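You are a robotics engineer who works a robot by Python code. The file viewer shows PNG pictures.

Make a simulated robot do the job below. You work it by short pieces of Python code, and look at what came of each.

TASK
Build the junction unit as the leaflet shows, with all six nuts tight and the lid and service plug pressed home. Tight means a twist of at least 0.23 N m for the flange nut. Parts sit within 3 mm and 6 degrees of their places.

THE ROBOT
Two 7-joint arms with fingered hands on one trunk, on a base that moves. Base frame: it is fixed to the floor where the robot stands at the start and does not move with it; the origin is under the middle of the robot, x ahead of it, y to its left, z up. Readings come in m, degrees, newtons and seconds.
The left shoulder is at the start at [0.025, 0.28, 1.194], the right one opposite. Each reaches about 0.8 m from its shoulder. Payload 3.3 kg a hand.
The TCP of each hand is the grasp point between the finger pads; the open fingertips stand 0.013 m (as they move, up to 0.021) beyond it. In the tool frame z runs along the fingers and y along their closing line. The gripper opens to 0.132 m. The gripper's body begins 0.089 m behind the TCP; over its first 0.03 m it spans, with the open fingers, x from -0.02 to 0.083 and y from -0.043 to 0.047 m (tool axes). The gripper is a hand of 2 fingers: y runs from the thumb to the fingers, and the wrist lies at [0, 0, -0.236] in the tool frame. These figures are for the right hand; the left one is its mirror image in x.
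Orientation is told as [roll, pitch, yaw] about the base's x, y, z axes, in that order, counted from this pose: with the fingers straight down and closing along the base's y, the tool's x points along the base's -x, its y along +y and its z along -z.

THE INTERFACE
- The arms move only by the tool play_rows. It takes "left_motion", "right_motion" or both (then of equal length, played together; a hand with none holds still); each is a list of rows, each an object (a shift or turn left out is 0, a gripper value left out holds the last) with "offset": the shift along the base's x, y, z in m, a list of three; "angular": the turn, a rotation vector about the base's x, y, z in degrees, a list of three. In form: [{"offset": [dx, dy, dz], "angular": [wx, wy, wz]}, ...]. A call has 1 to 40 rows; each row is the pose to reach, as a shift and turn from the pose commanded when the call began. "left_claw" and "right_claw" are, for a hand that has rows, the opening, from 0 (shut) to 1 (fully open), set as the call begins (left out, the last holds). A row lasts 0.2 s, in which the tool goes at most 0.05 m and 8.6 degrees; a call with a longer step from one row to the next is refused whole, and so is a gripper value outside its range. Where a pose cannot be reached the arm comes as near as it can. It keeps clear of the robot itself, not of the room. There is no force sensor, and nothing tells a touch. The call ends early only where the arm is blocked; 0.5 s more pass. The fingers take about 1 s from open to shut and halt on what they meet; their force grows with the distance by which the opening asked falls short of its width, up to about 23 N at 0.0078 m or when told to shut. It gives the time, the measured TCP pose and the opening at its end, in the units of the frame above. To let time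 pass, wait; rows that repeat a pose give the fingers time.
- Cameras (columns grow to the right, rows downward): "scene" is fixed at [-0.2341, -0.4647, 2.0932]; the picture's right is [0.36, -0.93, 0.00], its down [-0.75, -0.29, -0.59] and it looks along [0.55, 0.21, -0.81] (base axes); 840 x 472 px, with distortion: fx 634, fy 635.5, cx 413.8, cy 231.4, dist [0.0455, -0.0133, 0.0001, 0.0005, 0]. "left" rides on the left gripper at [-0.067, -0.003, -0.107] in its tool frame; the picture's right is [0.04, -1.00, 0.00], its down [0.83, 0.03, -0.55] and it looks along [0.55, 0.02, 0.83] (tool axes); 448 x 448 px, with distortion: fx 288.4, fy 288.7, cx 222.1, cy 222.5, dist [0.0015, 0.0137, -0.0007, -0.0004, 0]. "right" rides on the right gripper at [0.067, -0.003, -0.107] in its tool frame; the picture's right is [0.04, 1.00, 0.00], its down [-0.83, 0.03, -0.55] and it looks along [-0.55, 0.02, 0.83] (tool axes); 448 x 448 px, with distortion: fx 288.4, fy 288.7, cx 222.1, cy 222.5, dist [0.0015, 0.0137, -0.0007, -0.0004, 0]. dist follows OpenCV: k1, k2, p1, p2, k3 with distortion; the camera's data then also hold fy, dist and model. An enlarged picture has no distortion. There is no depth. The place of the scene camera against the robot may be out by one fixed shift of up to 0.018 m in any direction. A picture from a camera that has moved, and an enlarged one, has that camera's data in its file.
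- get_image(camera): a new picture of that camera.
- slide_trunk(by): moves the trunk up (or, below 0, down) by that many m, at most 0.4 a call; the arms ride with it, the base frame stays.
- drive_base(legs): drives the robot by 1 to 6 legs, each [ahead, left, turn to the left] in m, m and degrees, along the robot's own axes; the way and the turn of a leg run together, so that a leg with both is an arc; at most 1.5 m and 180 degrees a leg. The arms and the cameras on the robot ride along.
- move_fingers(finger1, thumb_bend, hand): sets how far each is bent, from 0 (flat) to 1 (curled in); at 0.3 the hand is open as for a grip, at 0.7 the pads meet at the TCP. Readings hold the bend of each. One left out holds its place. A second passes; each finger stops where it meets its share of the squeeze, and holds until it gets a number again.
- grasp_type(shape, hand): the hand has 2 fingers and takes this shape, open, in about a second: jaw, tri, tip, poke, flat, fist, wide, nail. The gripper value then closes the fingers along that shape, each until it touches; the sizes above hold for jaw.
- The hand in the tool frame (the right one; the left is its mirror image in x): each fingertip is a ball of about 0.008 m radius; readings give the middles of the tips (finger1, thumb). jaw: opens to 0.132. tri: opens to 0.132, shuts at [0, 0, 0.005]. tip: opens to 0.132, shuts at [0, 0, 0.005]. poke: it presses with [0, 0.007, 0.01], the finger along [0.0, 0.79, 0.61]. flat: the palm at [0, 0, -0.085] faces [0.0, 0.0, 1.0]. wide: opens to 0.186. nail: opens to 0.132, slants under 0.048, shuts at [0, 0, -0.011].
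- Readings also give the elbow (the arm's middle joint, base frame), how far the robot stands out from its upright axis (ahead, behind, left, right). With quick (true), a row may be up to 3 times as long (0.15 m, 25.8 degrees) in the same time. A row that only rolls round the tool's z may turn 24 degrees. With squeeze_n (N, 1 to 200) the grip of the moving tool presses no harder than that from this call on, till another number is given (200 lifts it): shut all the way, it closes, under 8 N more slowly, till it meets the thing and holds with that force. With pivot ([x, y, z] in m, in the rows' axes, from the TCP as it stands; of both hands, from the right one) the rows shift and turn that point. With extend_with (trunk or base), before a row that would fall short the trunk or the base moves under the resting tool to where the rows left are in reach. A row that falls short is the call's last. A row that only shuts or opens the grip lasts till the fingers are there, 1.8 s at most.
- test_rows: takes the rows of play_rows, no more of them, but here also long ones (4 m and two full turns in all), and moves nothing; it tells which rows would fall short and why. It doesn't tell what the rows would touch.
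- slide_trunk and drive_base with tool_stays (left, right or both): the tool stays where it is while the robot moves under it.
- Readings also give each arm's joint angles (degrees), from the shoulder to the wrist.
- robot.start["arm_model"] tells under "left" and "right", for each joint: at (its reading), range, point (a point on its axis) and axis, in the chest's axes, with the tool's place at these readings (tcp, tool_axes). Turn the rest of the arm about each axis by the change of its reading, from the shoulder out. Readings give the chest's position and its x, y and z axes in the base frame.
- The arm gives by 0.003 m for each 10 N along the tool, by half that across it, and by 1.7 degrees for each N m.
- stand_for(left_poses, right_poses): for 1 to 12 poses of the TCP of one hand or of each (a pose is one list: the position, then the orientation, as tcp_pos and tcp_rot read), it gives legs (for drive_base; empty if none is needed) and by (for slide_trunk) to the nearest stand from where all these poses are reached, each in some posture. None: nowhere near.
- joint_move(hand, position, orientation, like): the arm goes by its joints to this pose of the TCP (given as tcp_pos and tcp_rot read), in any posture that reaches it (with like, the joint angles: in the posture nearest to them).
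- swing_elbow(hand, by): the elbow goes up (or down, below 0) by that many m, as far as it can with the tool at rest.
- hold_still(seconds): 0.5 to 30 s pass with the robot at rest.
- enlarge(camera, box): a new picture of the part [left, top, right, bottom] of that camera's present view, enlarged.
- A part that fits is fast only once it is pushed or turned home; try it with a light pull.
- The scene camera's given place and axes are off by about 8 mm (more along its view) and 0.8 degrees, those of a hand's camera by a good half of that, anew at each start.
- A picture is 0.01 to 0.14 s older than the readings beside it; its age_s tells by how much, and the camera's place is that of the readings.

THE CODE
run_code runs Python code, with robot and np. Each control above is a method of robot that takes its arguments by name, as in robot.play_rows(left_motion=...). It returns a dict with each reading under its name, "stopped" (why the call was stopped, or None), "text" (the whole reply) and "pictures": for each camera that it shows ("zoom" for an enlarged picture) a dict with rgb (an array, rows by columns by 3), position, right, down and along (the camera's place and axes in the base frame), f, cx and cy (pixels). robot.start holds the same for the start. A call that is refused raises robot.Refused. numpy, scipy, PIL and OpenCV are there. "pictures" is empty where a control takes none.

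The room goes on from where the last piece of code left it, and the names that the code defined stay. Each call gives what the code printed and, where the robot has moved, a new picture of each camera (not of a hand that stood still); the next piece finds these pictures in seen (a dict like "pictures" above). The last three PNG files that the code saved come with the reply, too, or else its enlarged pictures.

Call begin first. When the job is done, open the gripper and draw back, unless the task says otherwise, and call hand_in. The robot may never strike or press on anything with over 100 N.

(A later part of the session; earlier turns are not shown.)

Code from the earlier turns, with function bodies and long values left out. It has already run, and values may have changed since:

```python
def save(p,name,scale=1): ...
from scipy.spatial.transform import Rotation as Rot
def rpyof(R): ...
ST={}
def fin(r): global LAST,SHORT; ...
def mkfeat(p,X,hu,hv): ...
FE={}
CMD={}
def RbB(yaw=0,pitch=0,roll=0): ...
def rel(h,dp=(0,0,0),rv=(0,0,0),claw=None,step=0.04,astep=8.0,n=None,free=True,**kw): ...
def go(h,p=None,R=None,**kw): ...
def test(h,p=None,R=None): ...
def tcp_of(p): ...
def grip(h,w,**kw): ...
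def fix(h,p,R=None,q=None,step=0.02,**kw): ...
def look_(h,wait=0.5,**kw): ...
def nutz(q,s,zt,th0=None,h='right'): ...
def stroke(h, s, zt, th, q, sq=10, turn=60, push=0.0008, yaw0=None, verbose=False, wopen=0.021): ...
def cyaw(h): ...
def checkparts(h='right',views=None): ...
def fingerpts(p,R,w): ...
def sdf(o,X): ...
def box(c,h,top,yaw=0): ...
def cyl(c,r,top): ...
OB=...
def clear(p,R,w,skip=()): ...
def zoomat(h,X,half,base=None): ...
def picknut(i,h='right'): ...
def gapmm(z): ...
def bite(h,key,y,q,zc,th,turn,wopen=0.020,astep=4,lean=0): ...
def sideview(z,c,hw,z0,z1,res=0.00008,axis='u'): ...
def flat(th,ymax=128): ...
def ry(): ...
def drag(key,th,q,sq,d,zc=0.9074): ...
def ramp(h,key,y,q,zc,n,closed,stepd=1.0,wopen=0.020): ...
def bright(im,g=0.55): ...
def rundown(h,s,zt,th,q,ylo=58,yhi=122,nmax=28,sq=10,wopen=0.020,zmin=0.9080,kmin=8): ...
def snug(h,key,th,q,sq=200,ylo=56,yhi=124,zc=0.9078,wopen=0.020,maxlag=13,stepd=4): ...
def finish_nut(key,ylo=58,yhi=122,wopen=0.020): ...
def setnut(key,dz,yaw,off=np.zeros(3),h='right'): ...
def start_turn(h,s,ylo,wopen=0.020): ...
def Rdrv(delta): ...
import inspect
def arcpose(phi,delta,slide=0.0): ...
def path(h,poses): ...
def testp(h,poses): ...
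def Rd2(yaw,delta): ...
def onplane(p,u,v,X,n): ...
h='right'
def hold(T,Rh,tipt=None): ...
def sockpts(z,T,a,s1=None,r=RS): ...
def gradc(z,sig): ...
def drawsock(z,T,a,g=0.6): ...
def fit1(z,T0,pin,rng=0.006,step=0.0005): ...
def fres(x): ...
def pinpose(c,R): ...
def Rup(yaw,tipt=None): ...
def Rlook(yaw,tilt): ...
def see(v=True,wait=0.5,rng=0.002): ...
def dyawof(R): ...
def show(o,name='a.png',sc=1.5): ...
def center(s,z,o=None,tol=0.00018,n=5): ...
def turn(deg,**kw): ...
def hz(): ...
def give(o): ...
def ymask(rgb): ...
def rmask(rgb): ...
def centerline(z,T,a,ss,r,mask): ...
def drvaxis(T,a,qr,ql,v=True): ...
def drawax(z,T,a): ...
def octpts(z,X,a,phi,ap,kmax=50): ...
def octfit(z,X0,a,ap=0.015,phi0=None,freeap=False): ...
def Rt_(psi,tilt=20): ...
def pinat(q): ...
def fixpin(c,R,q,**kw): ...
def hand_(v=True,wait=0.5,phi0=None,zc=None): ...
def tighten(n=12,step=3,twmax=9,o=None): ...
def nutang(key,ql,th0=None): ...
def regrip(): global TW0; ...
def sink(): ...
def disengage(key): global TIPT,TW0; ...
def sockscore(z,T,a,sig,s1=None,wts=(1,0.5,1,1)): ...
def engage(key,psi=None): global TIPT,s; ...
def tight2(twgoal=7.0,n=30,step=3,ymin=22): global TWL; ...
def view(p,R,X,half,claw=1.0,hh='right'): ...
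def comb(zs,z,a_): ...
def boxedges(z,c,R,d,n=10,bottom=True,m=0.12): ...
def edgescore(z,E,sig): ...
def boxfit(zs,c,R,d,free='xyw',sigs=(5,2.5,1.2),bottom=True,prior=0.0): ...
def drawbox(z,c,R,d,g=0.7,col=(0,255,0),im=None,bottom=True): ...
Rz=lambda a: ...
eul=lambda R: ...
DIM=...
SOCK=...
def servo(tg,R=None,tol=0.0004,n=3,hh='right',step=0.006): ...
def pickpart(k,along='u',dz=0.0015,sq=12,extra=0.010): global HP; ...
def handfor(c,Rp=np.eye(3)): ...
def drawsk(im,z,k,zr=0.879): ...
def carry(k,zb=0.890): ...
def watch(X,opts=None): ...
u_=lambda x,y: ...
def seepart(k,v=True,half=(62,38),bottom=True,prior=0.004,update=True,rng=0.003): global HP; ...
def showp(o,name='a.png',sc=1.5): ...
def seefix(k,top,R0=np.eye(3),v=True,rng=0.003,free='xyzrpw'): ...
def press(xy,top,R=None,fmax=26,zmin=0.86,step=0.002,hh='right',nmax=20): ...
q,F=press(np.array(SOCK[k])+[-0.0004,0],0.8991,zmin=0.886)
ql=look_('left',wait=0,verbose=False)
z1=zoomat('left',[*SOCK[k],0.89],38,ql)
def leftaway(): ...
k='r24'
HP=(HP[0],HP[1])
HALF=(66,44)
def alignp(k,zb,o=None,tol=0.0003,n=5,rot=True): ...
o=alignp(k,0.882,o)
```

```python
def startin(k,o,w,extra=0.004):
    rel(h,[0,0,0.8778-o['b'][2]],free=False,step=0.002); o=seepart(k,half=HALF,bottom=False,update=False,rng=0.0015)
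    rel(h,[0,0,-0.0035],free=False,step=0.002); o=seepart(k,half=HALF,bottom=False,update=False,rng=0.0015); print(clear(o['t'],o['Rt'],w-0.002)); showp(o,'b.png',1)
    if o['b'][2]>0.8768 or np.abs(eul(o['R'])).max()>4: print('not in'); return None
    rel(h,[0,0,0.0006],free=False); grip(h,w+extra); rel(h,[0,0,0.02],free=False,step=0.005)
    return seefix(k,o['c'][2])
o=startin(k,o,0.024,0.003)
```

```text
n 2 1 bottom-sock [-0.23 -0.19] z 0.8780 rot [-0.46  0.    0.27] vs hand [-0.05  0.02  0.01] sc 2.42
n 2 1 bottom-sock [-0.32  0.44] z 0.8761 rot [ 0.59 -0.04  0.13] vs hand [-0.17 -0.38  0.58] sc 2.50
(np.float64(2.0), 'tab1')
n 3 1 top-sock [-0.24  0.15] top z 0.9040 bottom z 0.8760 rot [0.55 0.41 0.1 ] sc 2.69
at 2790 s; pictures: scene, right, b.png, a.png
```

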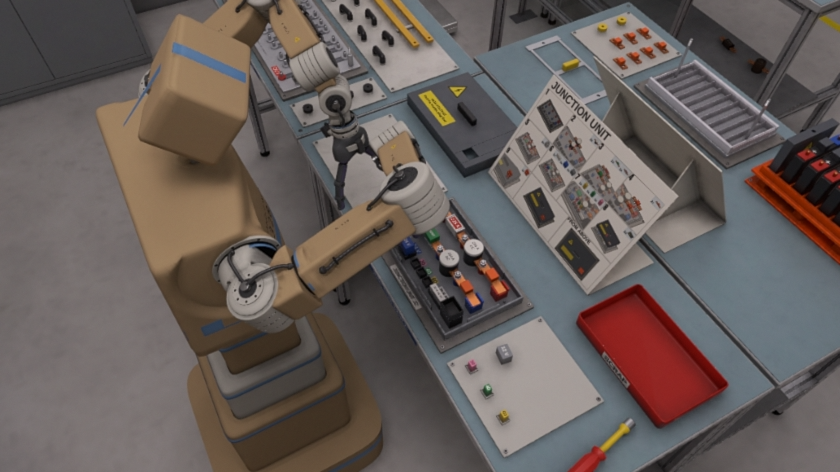

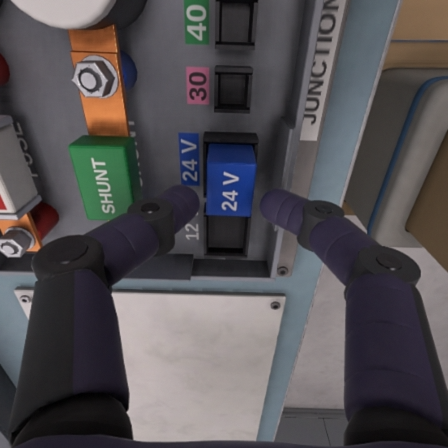

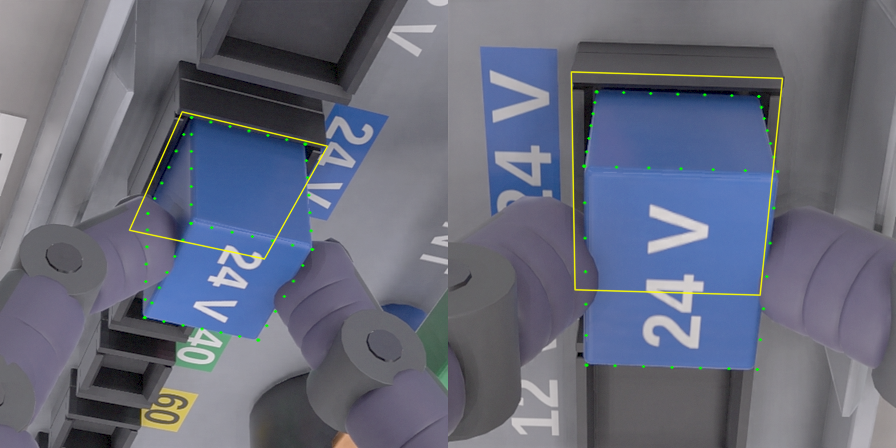

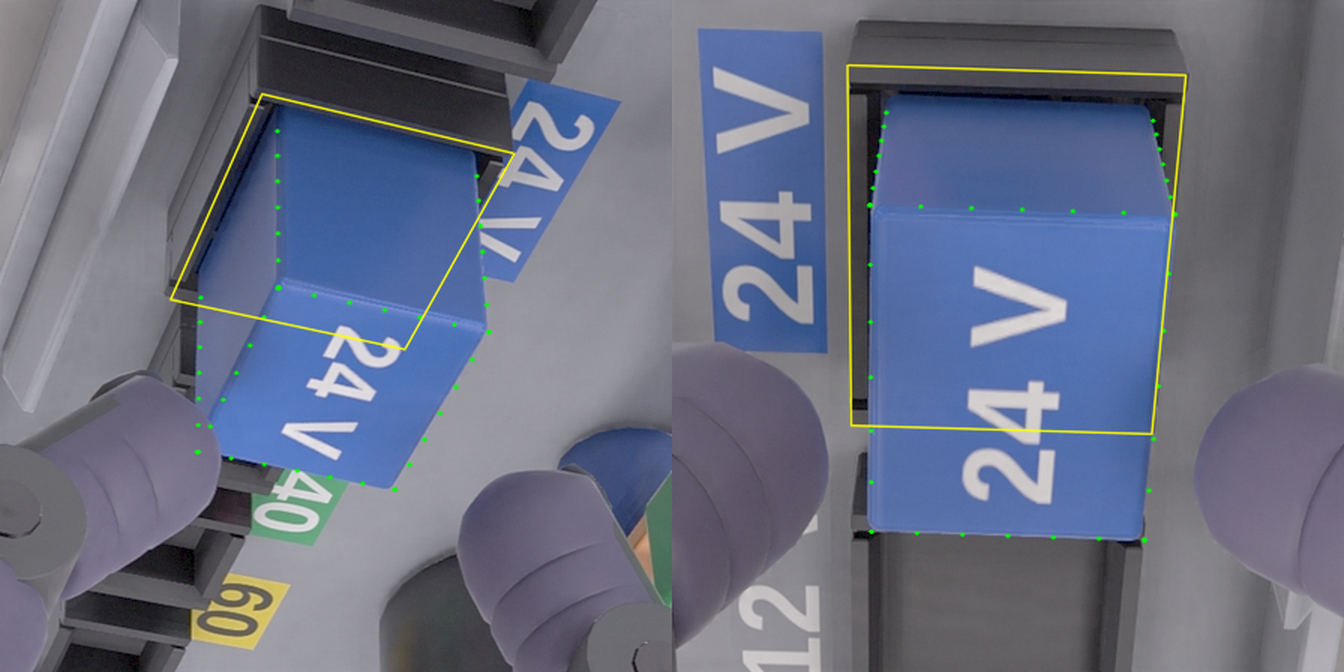

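```python
def home(k,o,fmax=28):
    q,F=press(np.array(SOCK[k]),o['c'][2],zmin=0.866+DIM[k][2],fmax=fmax)
    rel(h,[0,0,F*0.0003+0.012],free=False,step=0.005); grip(h,0.036)
    o=seefix(k,0.870+DIM[k][2],rng=0.006); OB[k]=dict(c=np.array(SOCK[k]),h=np.array(DIM[k][:2])/2,top=o['c'][2],yaw=0); return o
o=home(k,o)
```

```text
servo n 3 err mm [0.08 0.33 0.36]
(z 905.9 F 0 xy 0.2 0.3 op 0.2) (z 905.1 F 4 xy 0.4 0.7 op 0.2) (z 904.5 F 9 xy 0.2 0.3 op 0.2) (z 903.1 F 11 xy 0.5 0.6 op 0.2) (z 902.4 F 15 xy 0.6 0.4 op 0.2) (z 899.3 F 12 xy 0.5 0.2 op 0.2) (z 899.2 F 18 xy 0.3 0.1 op 0.2) (z 899.1 F 24 xy 0.2 0.1 op 0.2) (z 899.0 F 30 xy 0.2 0.1 op 0.2) 
n 3 1 top-sock [-0.12  0.29] top z 0.8980 bottom z 0.8700 rot [-0.79  0.88 -0.11] sc 2.97
at 2802 s; pictures: scene, right, a.png
```

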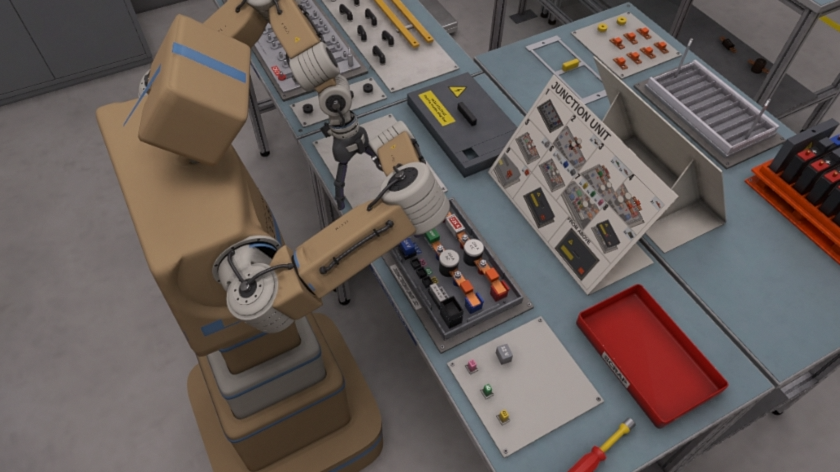

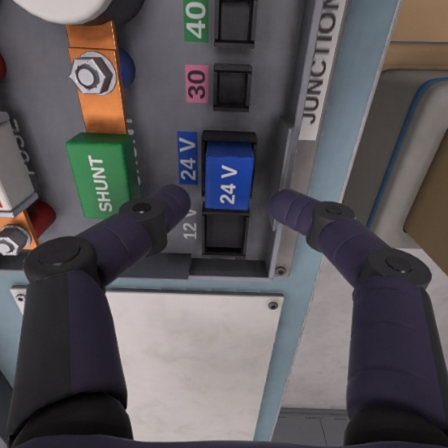

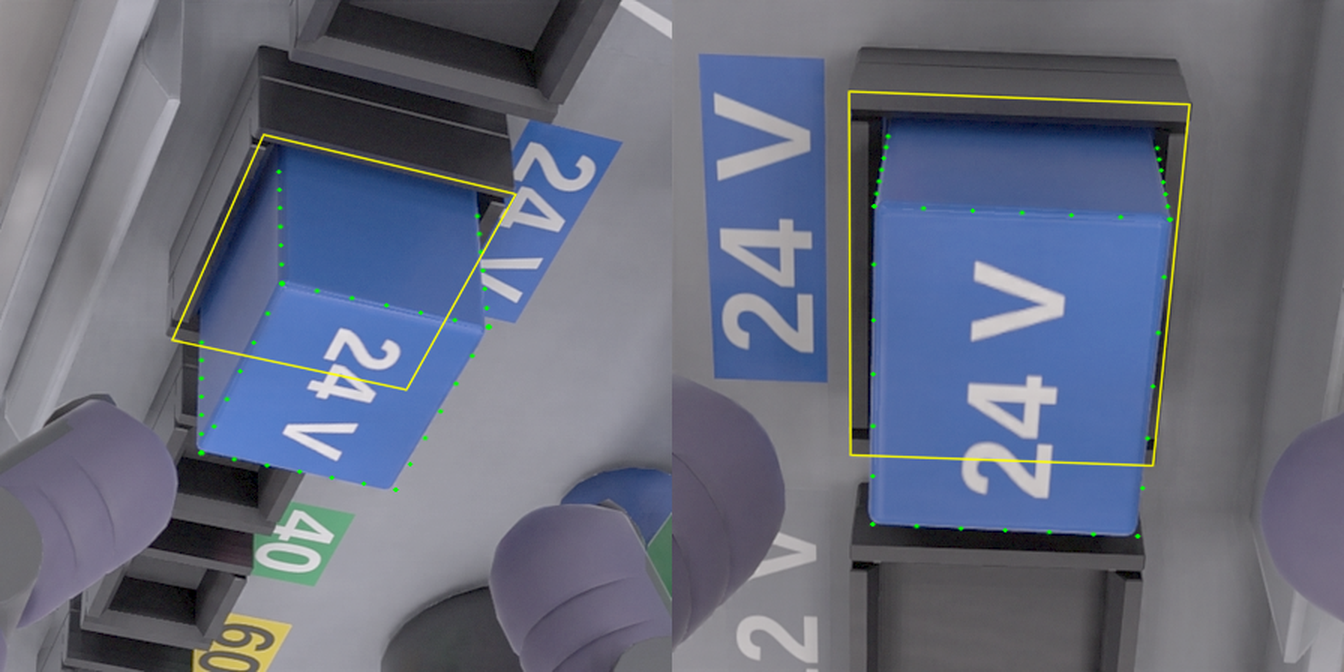

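```python
FE['p24']=mkfeat(o['qr'],o['c'],0.007,0.012)
src=inspect.getsource(pickpart).replace("DIM[k],'xyrpw',prior=0.01","DV[k],'xyw',prior=0.01").replace("Rp,DIM[k],'xyw'","Rp,DV[k],'xyw'")
exec(src)
for v_ in (0.305,): print(test(h,[0.5337,v_,0.905],RbB(90)))
leftaway()
k='r12'; pickpart(k,dz=0.002)
carry(k); print(SHORT); watch([*SOCK[k],0.888],[(112,6,0.30),(112,10,0.32),(100,10,0.33)]); o=seepart(k,half=HALF,rng=0.004); showp(o,'b.png')
```

```text
every row is in reach
clear (np.float64(18.7), 'f30')
servo n 4 err mm [-0.04  0.2  -0.32]
refit [ 0.04 -0.74  0.  ] 0.7199999999999998
servo n 3 err mm [ 0.97 -0.95  1.28]
opening 0.02
in hand: moved [-0.18  0.15  0.  ] rot [-0.23  0.06 -7.92] score 2.14 opening 0.02
False
left 112 6 0.3 [0.4944 0.4101 1.019 ]
n 4 1 bottom-sock [ 0.47 -0.4 ] z 0.8896 rot [-0.18 -0.45 -0.23] vs hand [ 0.08  0.08 -0.15] sc 2.40
at 2826 s; pictures: scene, right, left, a.png, b.png
```

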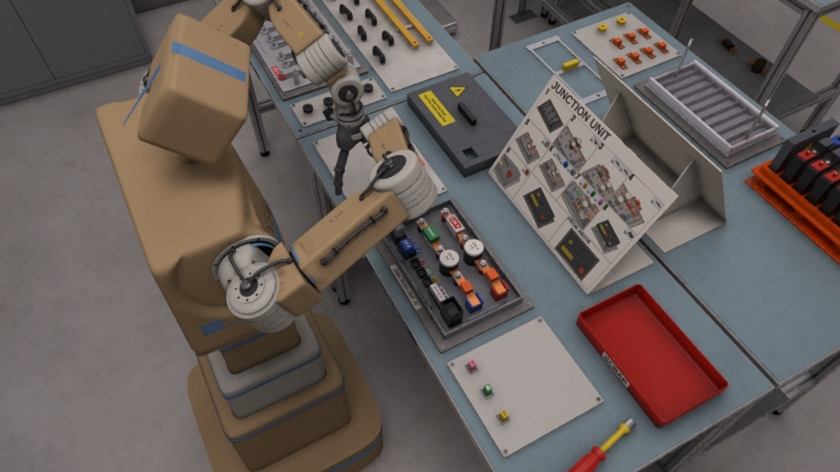

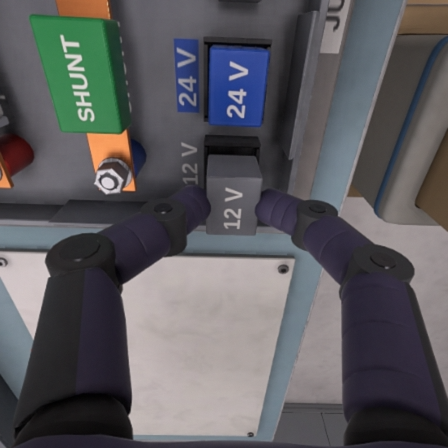

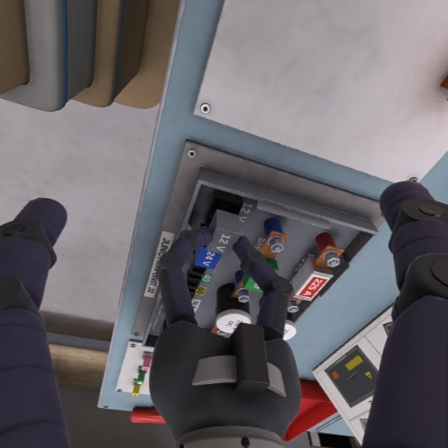

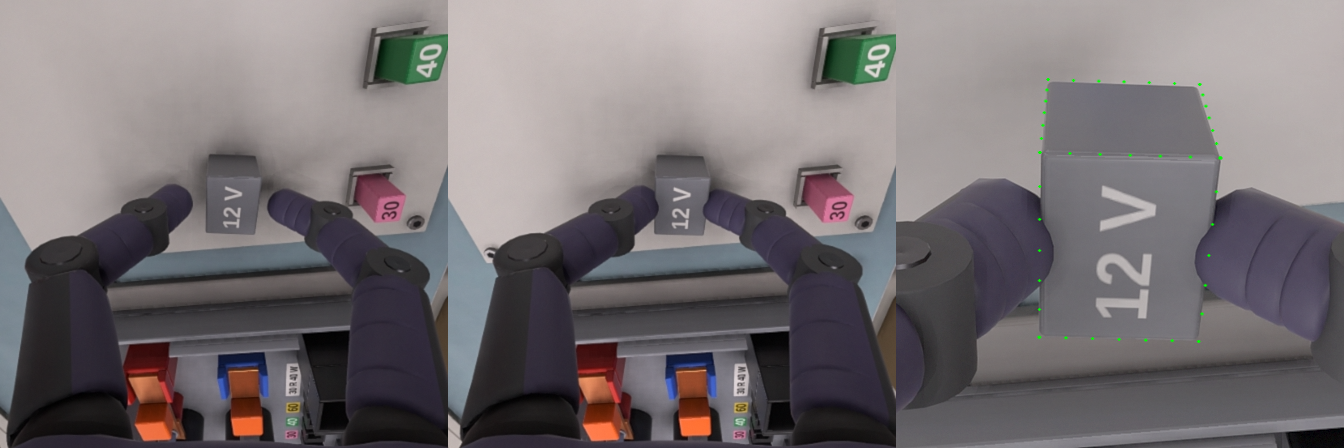

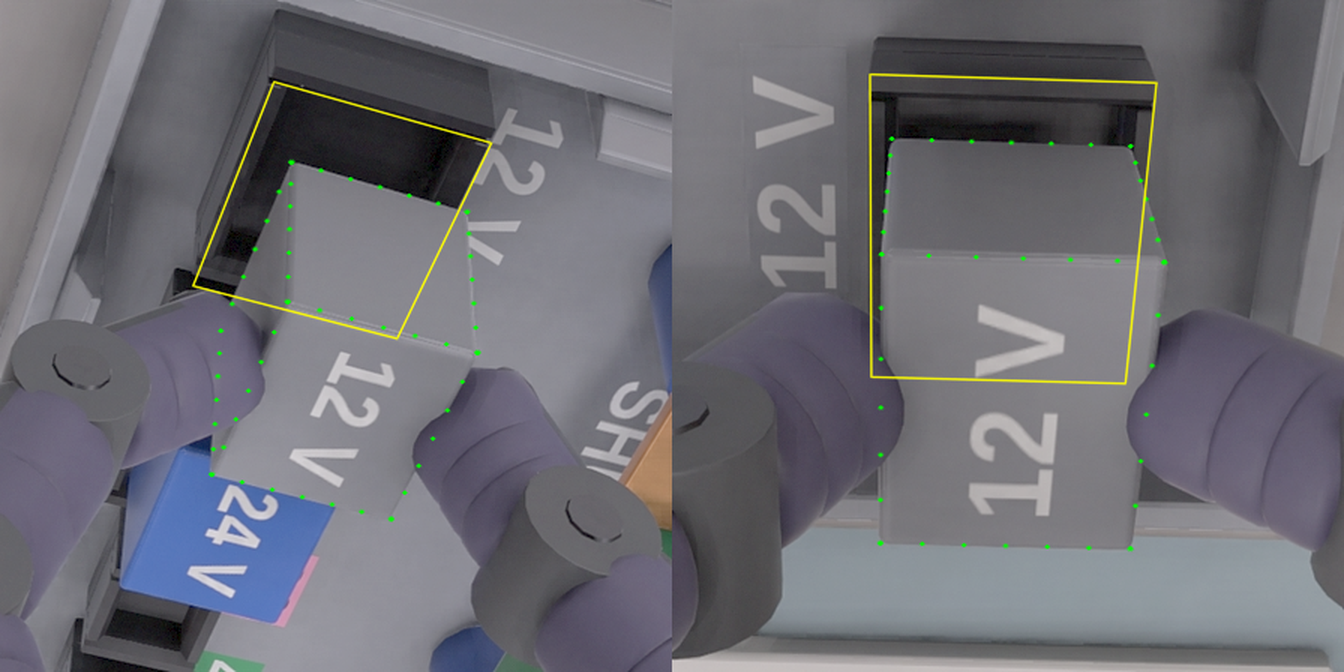

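```python
o=alignp(k,0.882,o)
o=startin(k,o,0.024,0.003)
if o and abs(o['c'][2]-0.904)<0.002: o=home(k,o)
```

```text
n 3 1 bottom-sock [-0.88  0.05] z 0.8819 rot [ 0.82  1.92 -0.34] vs hand [ 0.81 -0.41 -0.05] sc 2.60
n 3 1 bottom-sock [ 0.65 -0.29] z 0.8819 rot [-0.09  0.13 -0.36] vs hand [-0.1  -0.03 -0.06] sc 2.59
n 3 1 bottom-sock [-0.31  0.12] z 0.8816 rot [-0.05 -0.02 -0.21] vs hand [-0.04  0.05 -0.03] sc 2.61
n 3 1 bottom-sock [ 1.18 -0.92] z 0.8827 rot [-0.05 -0.91 -0.45] vs hand [-0.19 -0.04  0.1 ] sc 2.54
n 3 1 bottom-sock [-0.23  0.86] z 0.8813 rot [-0.2  -0.88 -0.22] vs hand [-0.03 -0.    0.02] sc 2.60
n 3 1 bottom-sock [-0.56  0.51] z 0.8784 rot [ 0.75 -0.84 -0.05] vs hand [-0.04 -0.05  0.44] sc 2.54
n 3 1 bottom-sock [0.05 0.95] z 0.8759 rot [-0.06 -2.05  0.05] vs hand [0.03 0.3  0.53] sc 2.59
(np.float64(9.0), 'tab1')
n 4 1 top-sock [-0.84  0.84] top z 0.9034 bottom z 0.8754 rot [ 0.08 -1.39 -0.25] sc 2.64
servo n 4 err mm [ 0.18 -0.35 -0.05]
(z 905.9 F 3 xy 0.7 0.3 op 0.0) (z 905.0 F 7 xy 0.9 0.3 op 0.0) (z 904.2 F 11 xy 0.9 -0.2 op 0.0) (z 903.1 F 14 xy 1.4 0.1 op 0.0) (z 900.5 F 12 xy 1.8 0.3 op 0.0) (z 899.2 F 14 xy 1.5 0.3 op 0.0) (z 899.1 F 21 xy 1.5 0.3 op 0.0) (z 898.9 F 27 xy 1.6 0.3 op 0.0) (z 898.7 F 33 xy 1.8 0.3 op 0.0) 
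n 4 1 top-sock [0.14 0.83] top z 0.8972 bottom z 0.8692 rot [ 0.11  0.52 -0.31] sc 3.15
at 2848 s; pictures: scene, right, b.png, a.png
```

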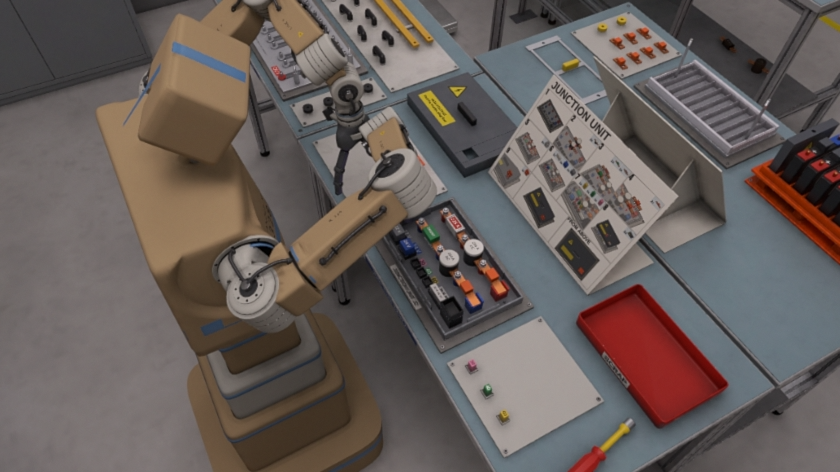

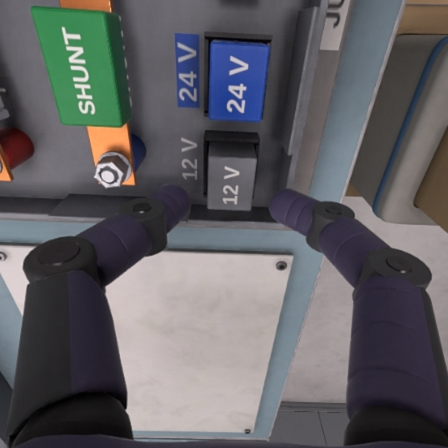

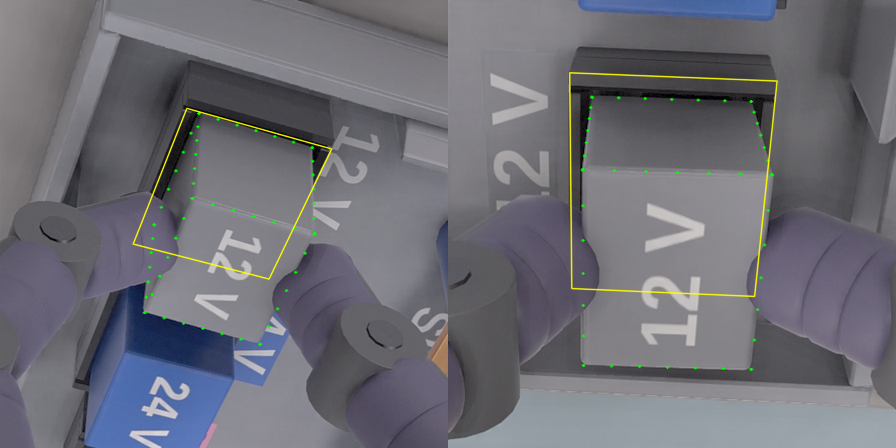

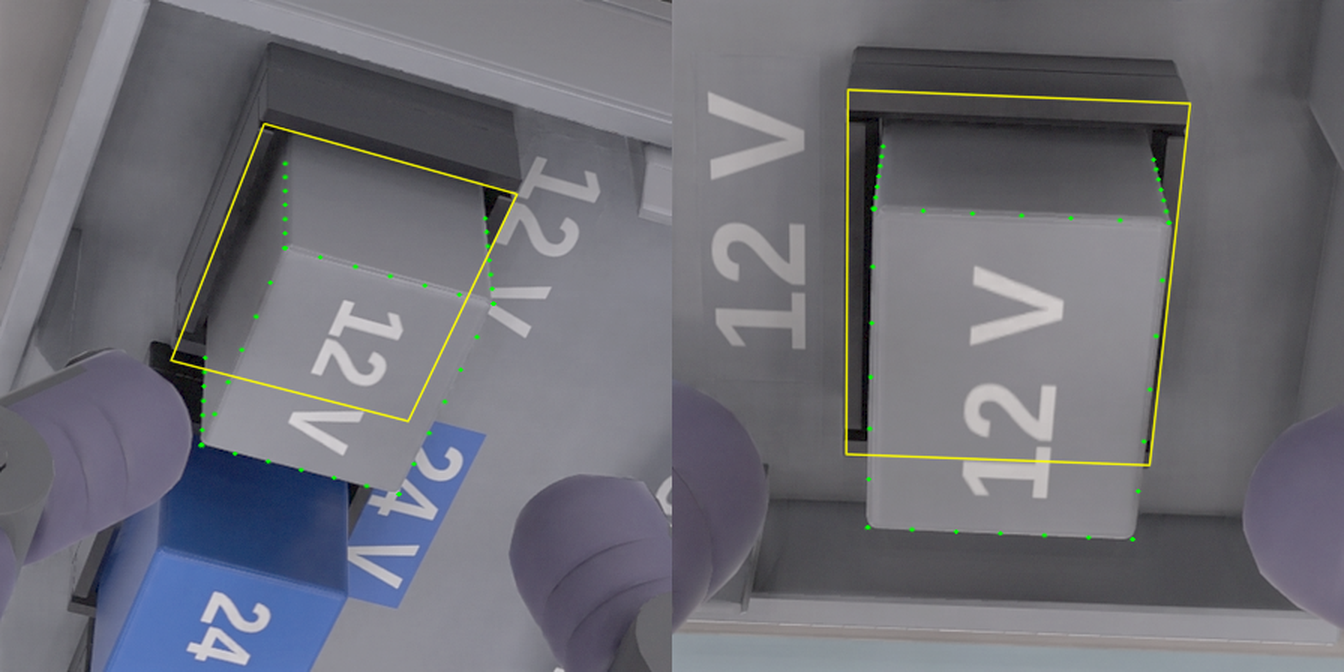

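```python
FE['p12']=mkfeat(o['qr'],o['c'],0.007,0.012)
for kk in ('f60','f40','f30'): print(kk,clear([*SOCK[kk],0.909],RbB(90),0.0,skip=(kk,)),clear([*SOCK[kk],0.9035],RbB(90),0.015,skip=(kk,)))
leftaway(); HALF=(46,38)
k='f60'; pickpart(k,dz=0.002,sq=10)
carry(k); print(SHORT); watch([*SOCK[k],0.888],[(100,10,0.30),(100,12,0.33),(100,15,0.36)]); o=seepart(k,half=HALF,rng=0.004); showp(o,'b.png')
```

```text
f60 (np.float64(10.7), 'cb') (np.float64(1.6), 'cb')
f40 (np.float64(13.4), 'cb') (np.float64(5.0), 'cb')
f30 (np.float64(16.2), 'tab1') (np.float64(9.4), 'tab1')
clear (np.float64(47.0), 'f40')
servo n 3 err mm [-0.09 -0.82 -0.01]
refit [-0.12 -0.26  0.  ] 0.74
servo n 2 err mm [ 0.29  0.19 -0.25]
opening 0.0099
in hand: moved [-0.83  0.73  0.  ] rot [-0.06  0.03  1.39] score 2.39 opening 0.0099
False
left 100 12 0.33 [0.5117 0.3057 1.0274]
n 7 8 bottom-sock [-0.05 -2.36] z 0.8917 rot [-0.1   0.39  1.2 ] vs hand [ 0.25 -0.59  1.07] sc 2.69
at 2872 s; pictures: scene, right, left, a.png, b.png
```

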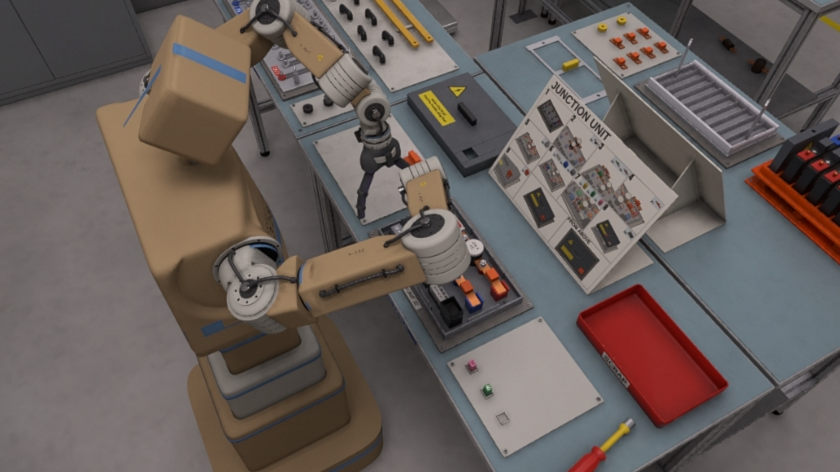

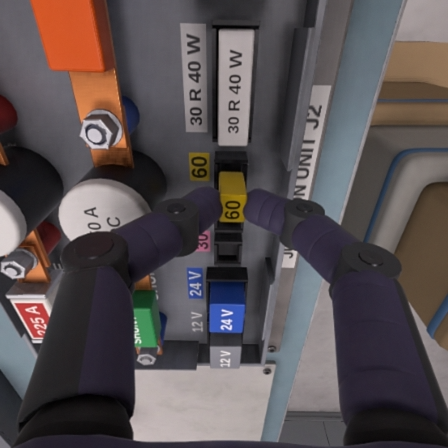

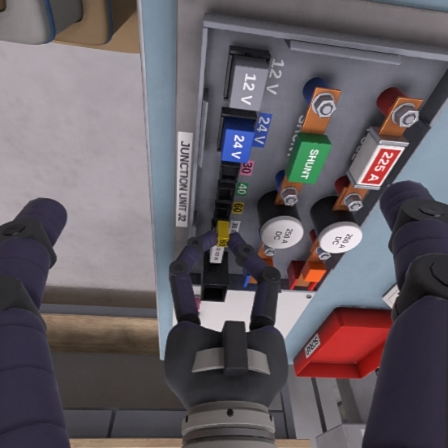

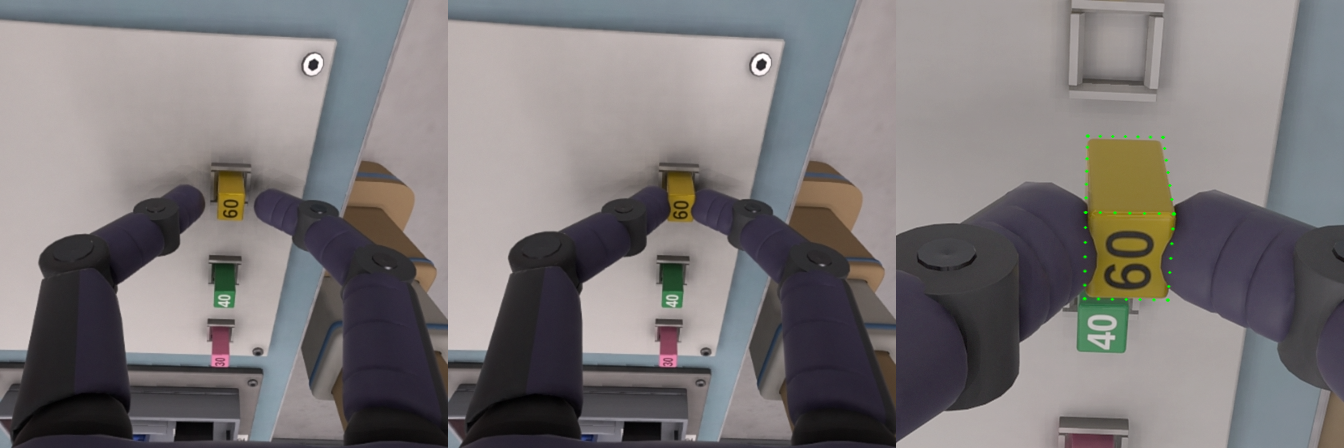

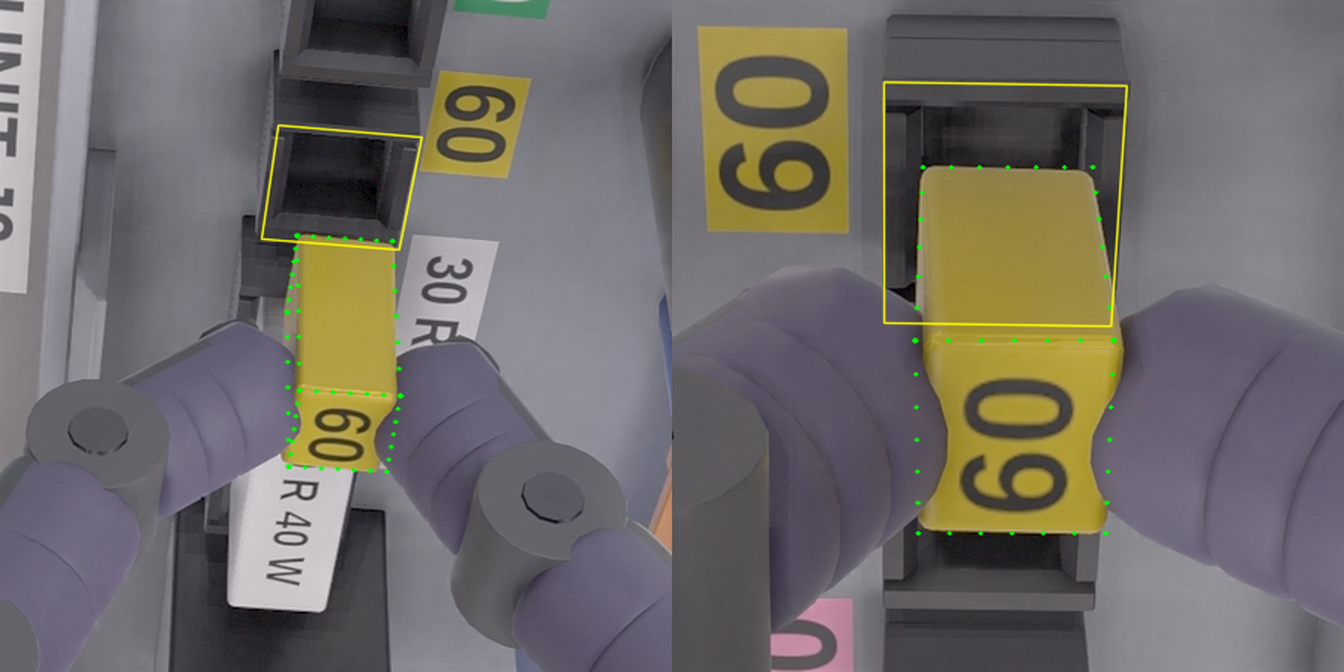

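```python
def alignp(k,zb,o=None,tol=0.0004,n=6,rot=True):
    for it in range(n):
        o=o or seepart(k,half=HALF)
        e=np.r_[SOCK[k],zb]-o['b']; rv=-Rot.from_matrix(o['R']).as_rotvec(degrees=True)
        if np.abs(e[:2]).max()<tol and abs(e[2])<0.0008 and (np.abs(rv).max()<1.3 or not rot or it>2): return o
        rv=np.where(np.abs(rv)>0.9,rv*0.8,0)*(1 if rot and it<3 else 0)
        arm=o['b']-o['t']; e=e-(Rot.from_rotvec(rv,degrees=True).apply(arm)-arm)
        rel(h,e*(1 if it==0 else 0.6),rv,free=False,step=0.004); o=None
    return seepart(k,half=HALF)
o=alignp(k,0.882,o)
o=startin(k,o,0.012,0.003)
```

```text
n 7 8 bottom-sock [0.17 0.22] z 0.8825 rot [-0.    0.59  0.66] vs hand [ 0.04  0.09 -0.14] sc 2.69
n 8 8 bottom-sock [-0.2  -0.46] z 0.8776 rot [-2.67 -0.45 -0.25] vs hand [-0.53  0.27 -0.27] sc 2.51
n 7 8 bottom-sock [-0.34  0.81] z 0.8758 rot [ 0.99  1.61 -0.65] vs hand [-0.45 -0.26  0.64] sc 2.57
(np.float64(1.5), 'cb')
n 8 9 top-sock [ 0.57 -0.11] top z 0.8998 bottom z 0.8738 rot [ 0.77  2.27 -1.07] sc 2.90
at 2879 s; pictures: scene, right, b.png, a.png
```

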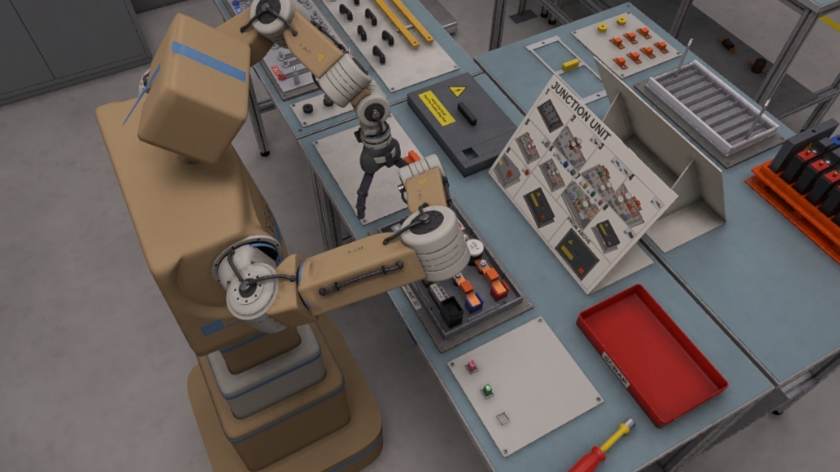

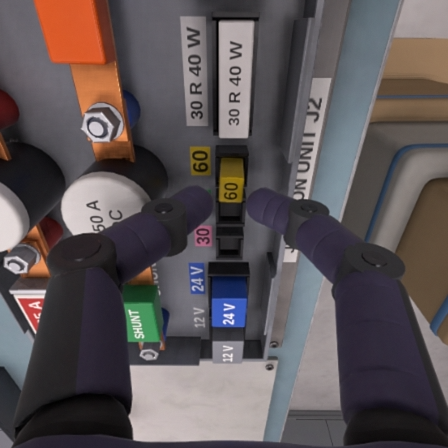

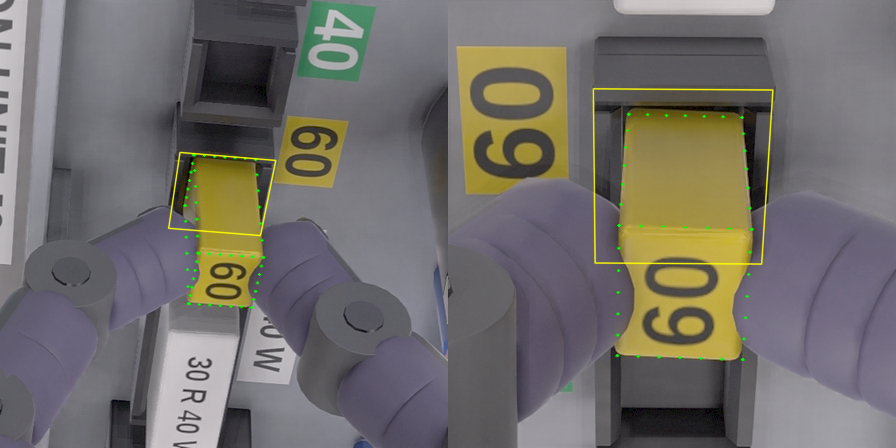

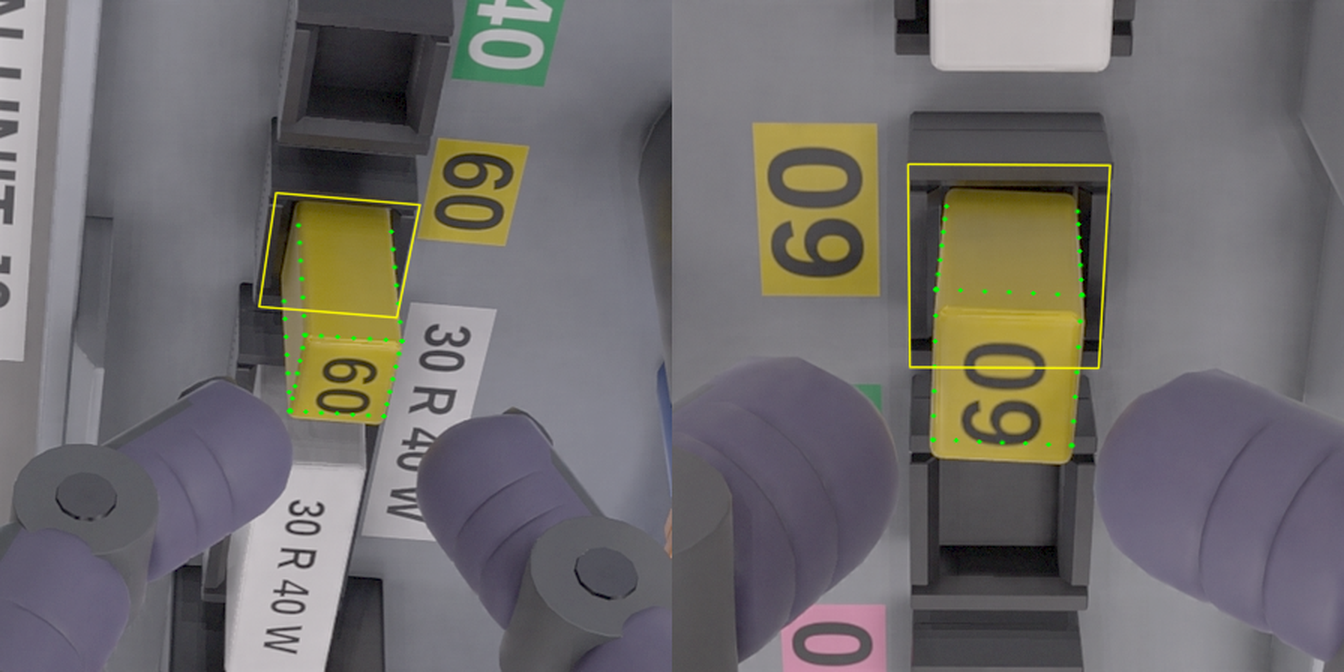

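```python
o['c'][2]=0.902
o=home(k,o,fmax=24)
```

```text
servo n 8 err mm [-0.1   0.36 -0.17]
(z 903.7 F 1 xy -0.6 0.3 op 0.0) (z 903.2 F 6 xy -0.7 0.0 op 0.0) (z 901.8 F 8 xy -1.1 -0.0 op 0.0) (z 901.2 F 13 xy -0.6 0.1 op 0.0) (z 898.0 F 9 xy -0.5 0.1 op 0.0) (z 897.1 F 13 xy -0.1 0.3 op 0.0) (z 896.8 F 18 xy -0.3 -0.0 op 0.0) (z 896.6 F 24 xy -0.3 -0.1 op 0.0) 
n 9 10 top-sock [0.08 0.38] top z 0.8957 bottom z 0.8697 rot [-2.05  0.99 -0.89] sc 3.57
at 2890 s; pictures: scene, right, a.png
```

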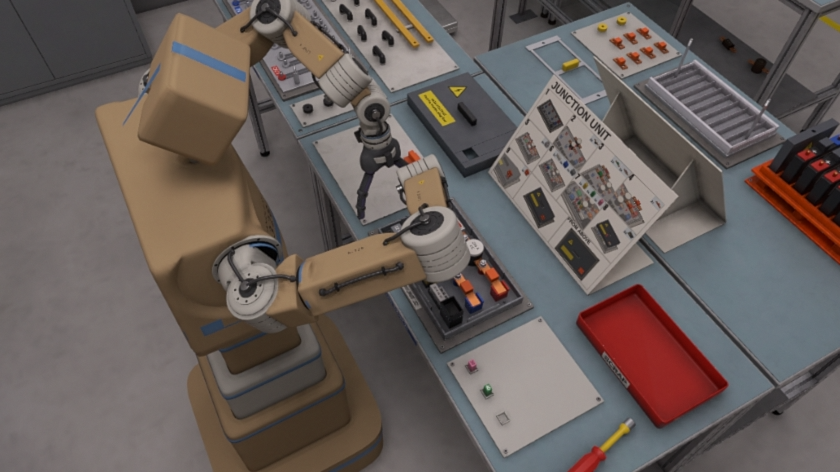

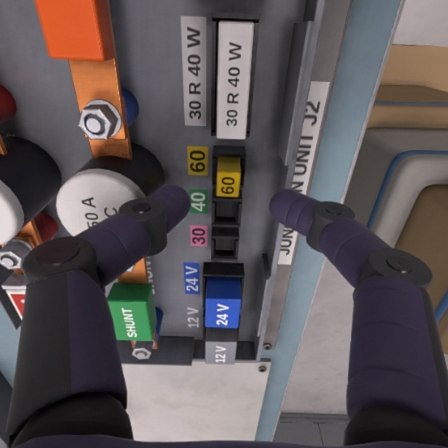

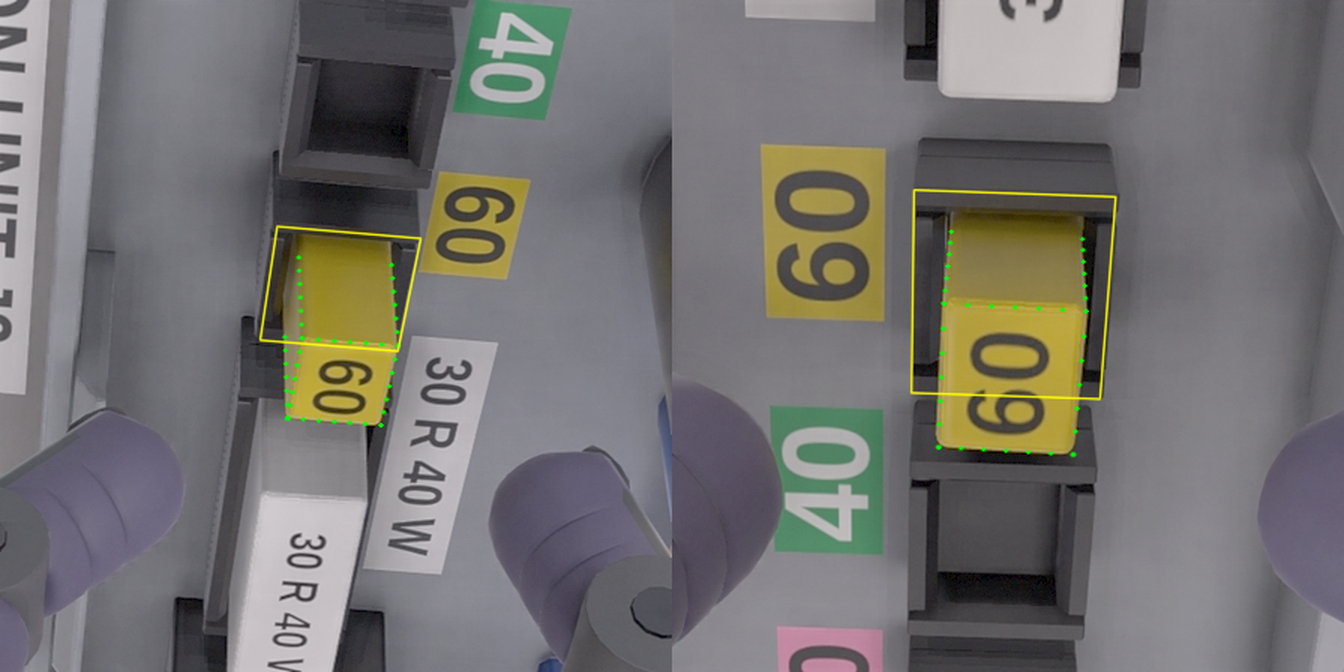

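```python
leftaway()
k='f40'; pickpart(k,dz=0.002,sq=10)
carry(k); watch([*SOCK[k],0.888],[(100,10,0.30),(100,12,0.33),(100,15,0.36)]); o=seepart(k,half=HALF,rng=0.004); showp(o,'c.png',1)
if np.abs(eul(o['R'])).max()<4 and abs(o['b'][2]-0.890)<0.003:
    o=alignp(k,0.882,o)
    o=startin(k,o,0.012,0.003)
```

```text
clear (np.float64(46.0), 'f30')
servo n 2 err mm [ 0.38 -0.64  0.1 ]
refit [ 0.05 -0.56  0.  ] 0.8099999999999999
servo n 1 err mm [-0.06 -0.78  0.8 ]
opening 0.0091
in hand: moved [ 0.04 -0.    0.  ] rot [ 0.04 -0.03  0.76] score 2.78 opening 0.0091
left 100 10 0.3 [0.5155 0.3084 1.0108]
n 7 8 bottom-sock [ 0.03 -1.31] z 0.8903 rot [-0.61 -0.76 -0.48] vs hand [-0.09  0.06  0.37] sc 2.32
n 7 7 bottom-sock [-0.07  0.44] z 0.8841 rot [-0.02 -0.31  0.67] vs hand [ 0.2  -0.95  1.49] sc 2.46
n 7 7 bottom-sock [-0.59  0.48] z 0.8825 rot [-0.06 -0.42  0.66] vs hand [-0.03  0.04 -0.07] sc 2.49
n 7 7 bottom-sock [-0.57  0.47] z 0.8826 rot [ 0.01 -0.39  0.56] vs hand [ 0.02 -0.04  0.04] sc 2.48
n 7 7 bottom-sock [-0.21  0.01] z 0.8821 rot [-0.1  -0.4   0.67] vs hand [-0.04  0.04 -0.03] sc 2.42
n 7 7 bottom-sock [ 0.25 -1.12] z 0.8782 rot [-1.62 -1.19  0.28] vs hand [-0.06  0.06 -0.01] sc 2.26
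n 7 7 bottom-sock [-0.12 -0.72] z 0.8761 rot [0.08 0.15 0.21] vs hand [-0.11  0.07  0.23] sc 2.20
(np.float64(6.0), 'cb')
n 8 8 top-sock [-0.2  -0.78] top z 0.9019 bottom z 0.8759 rot [-0.32 -0.2  -0.27] sc 2.55
at 2923 s; pictures: scene, right, left, c.png, b.png, a.png
```

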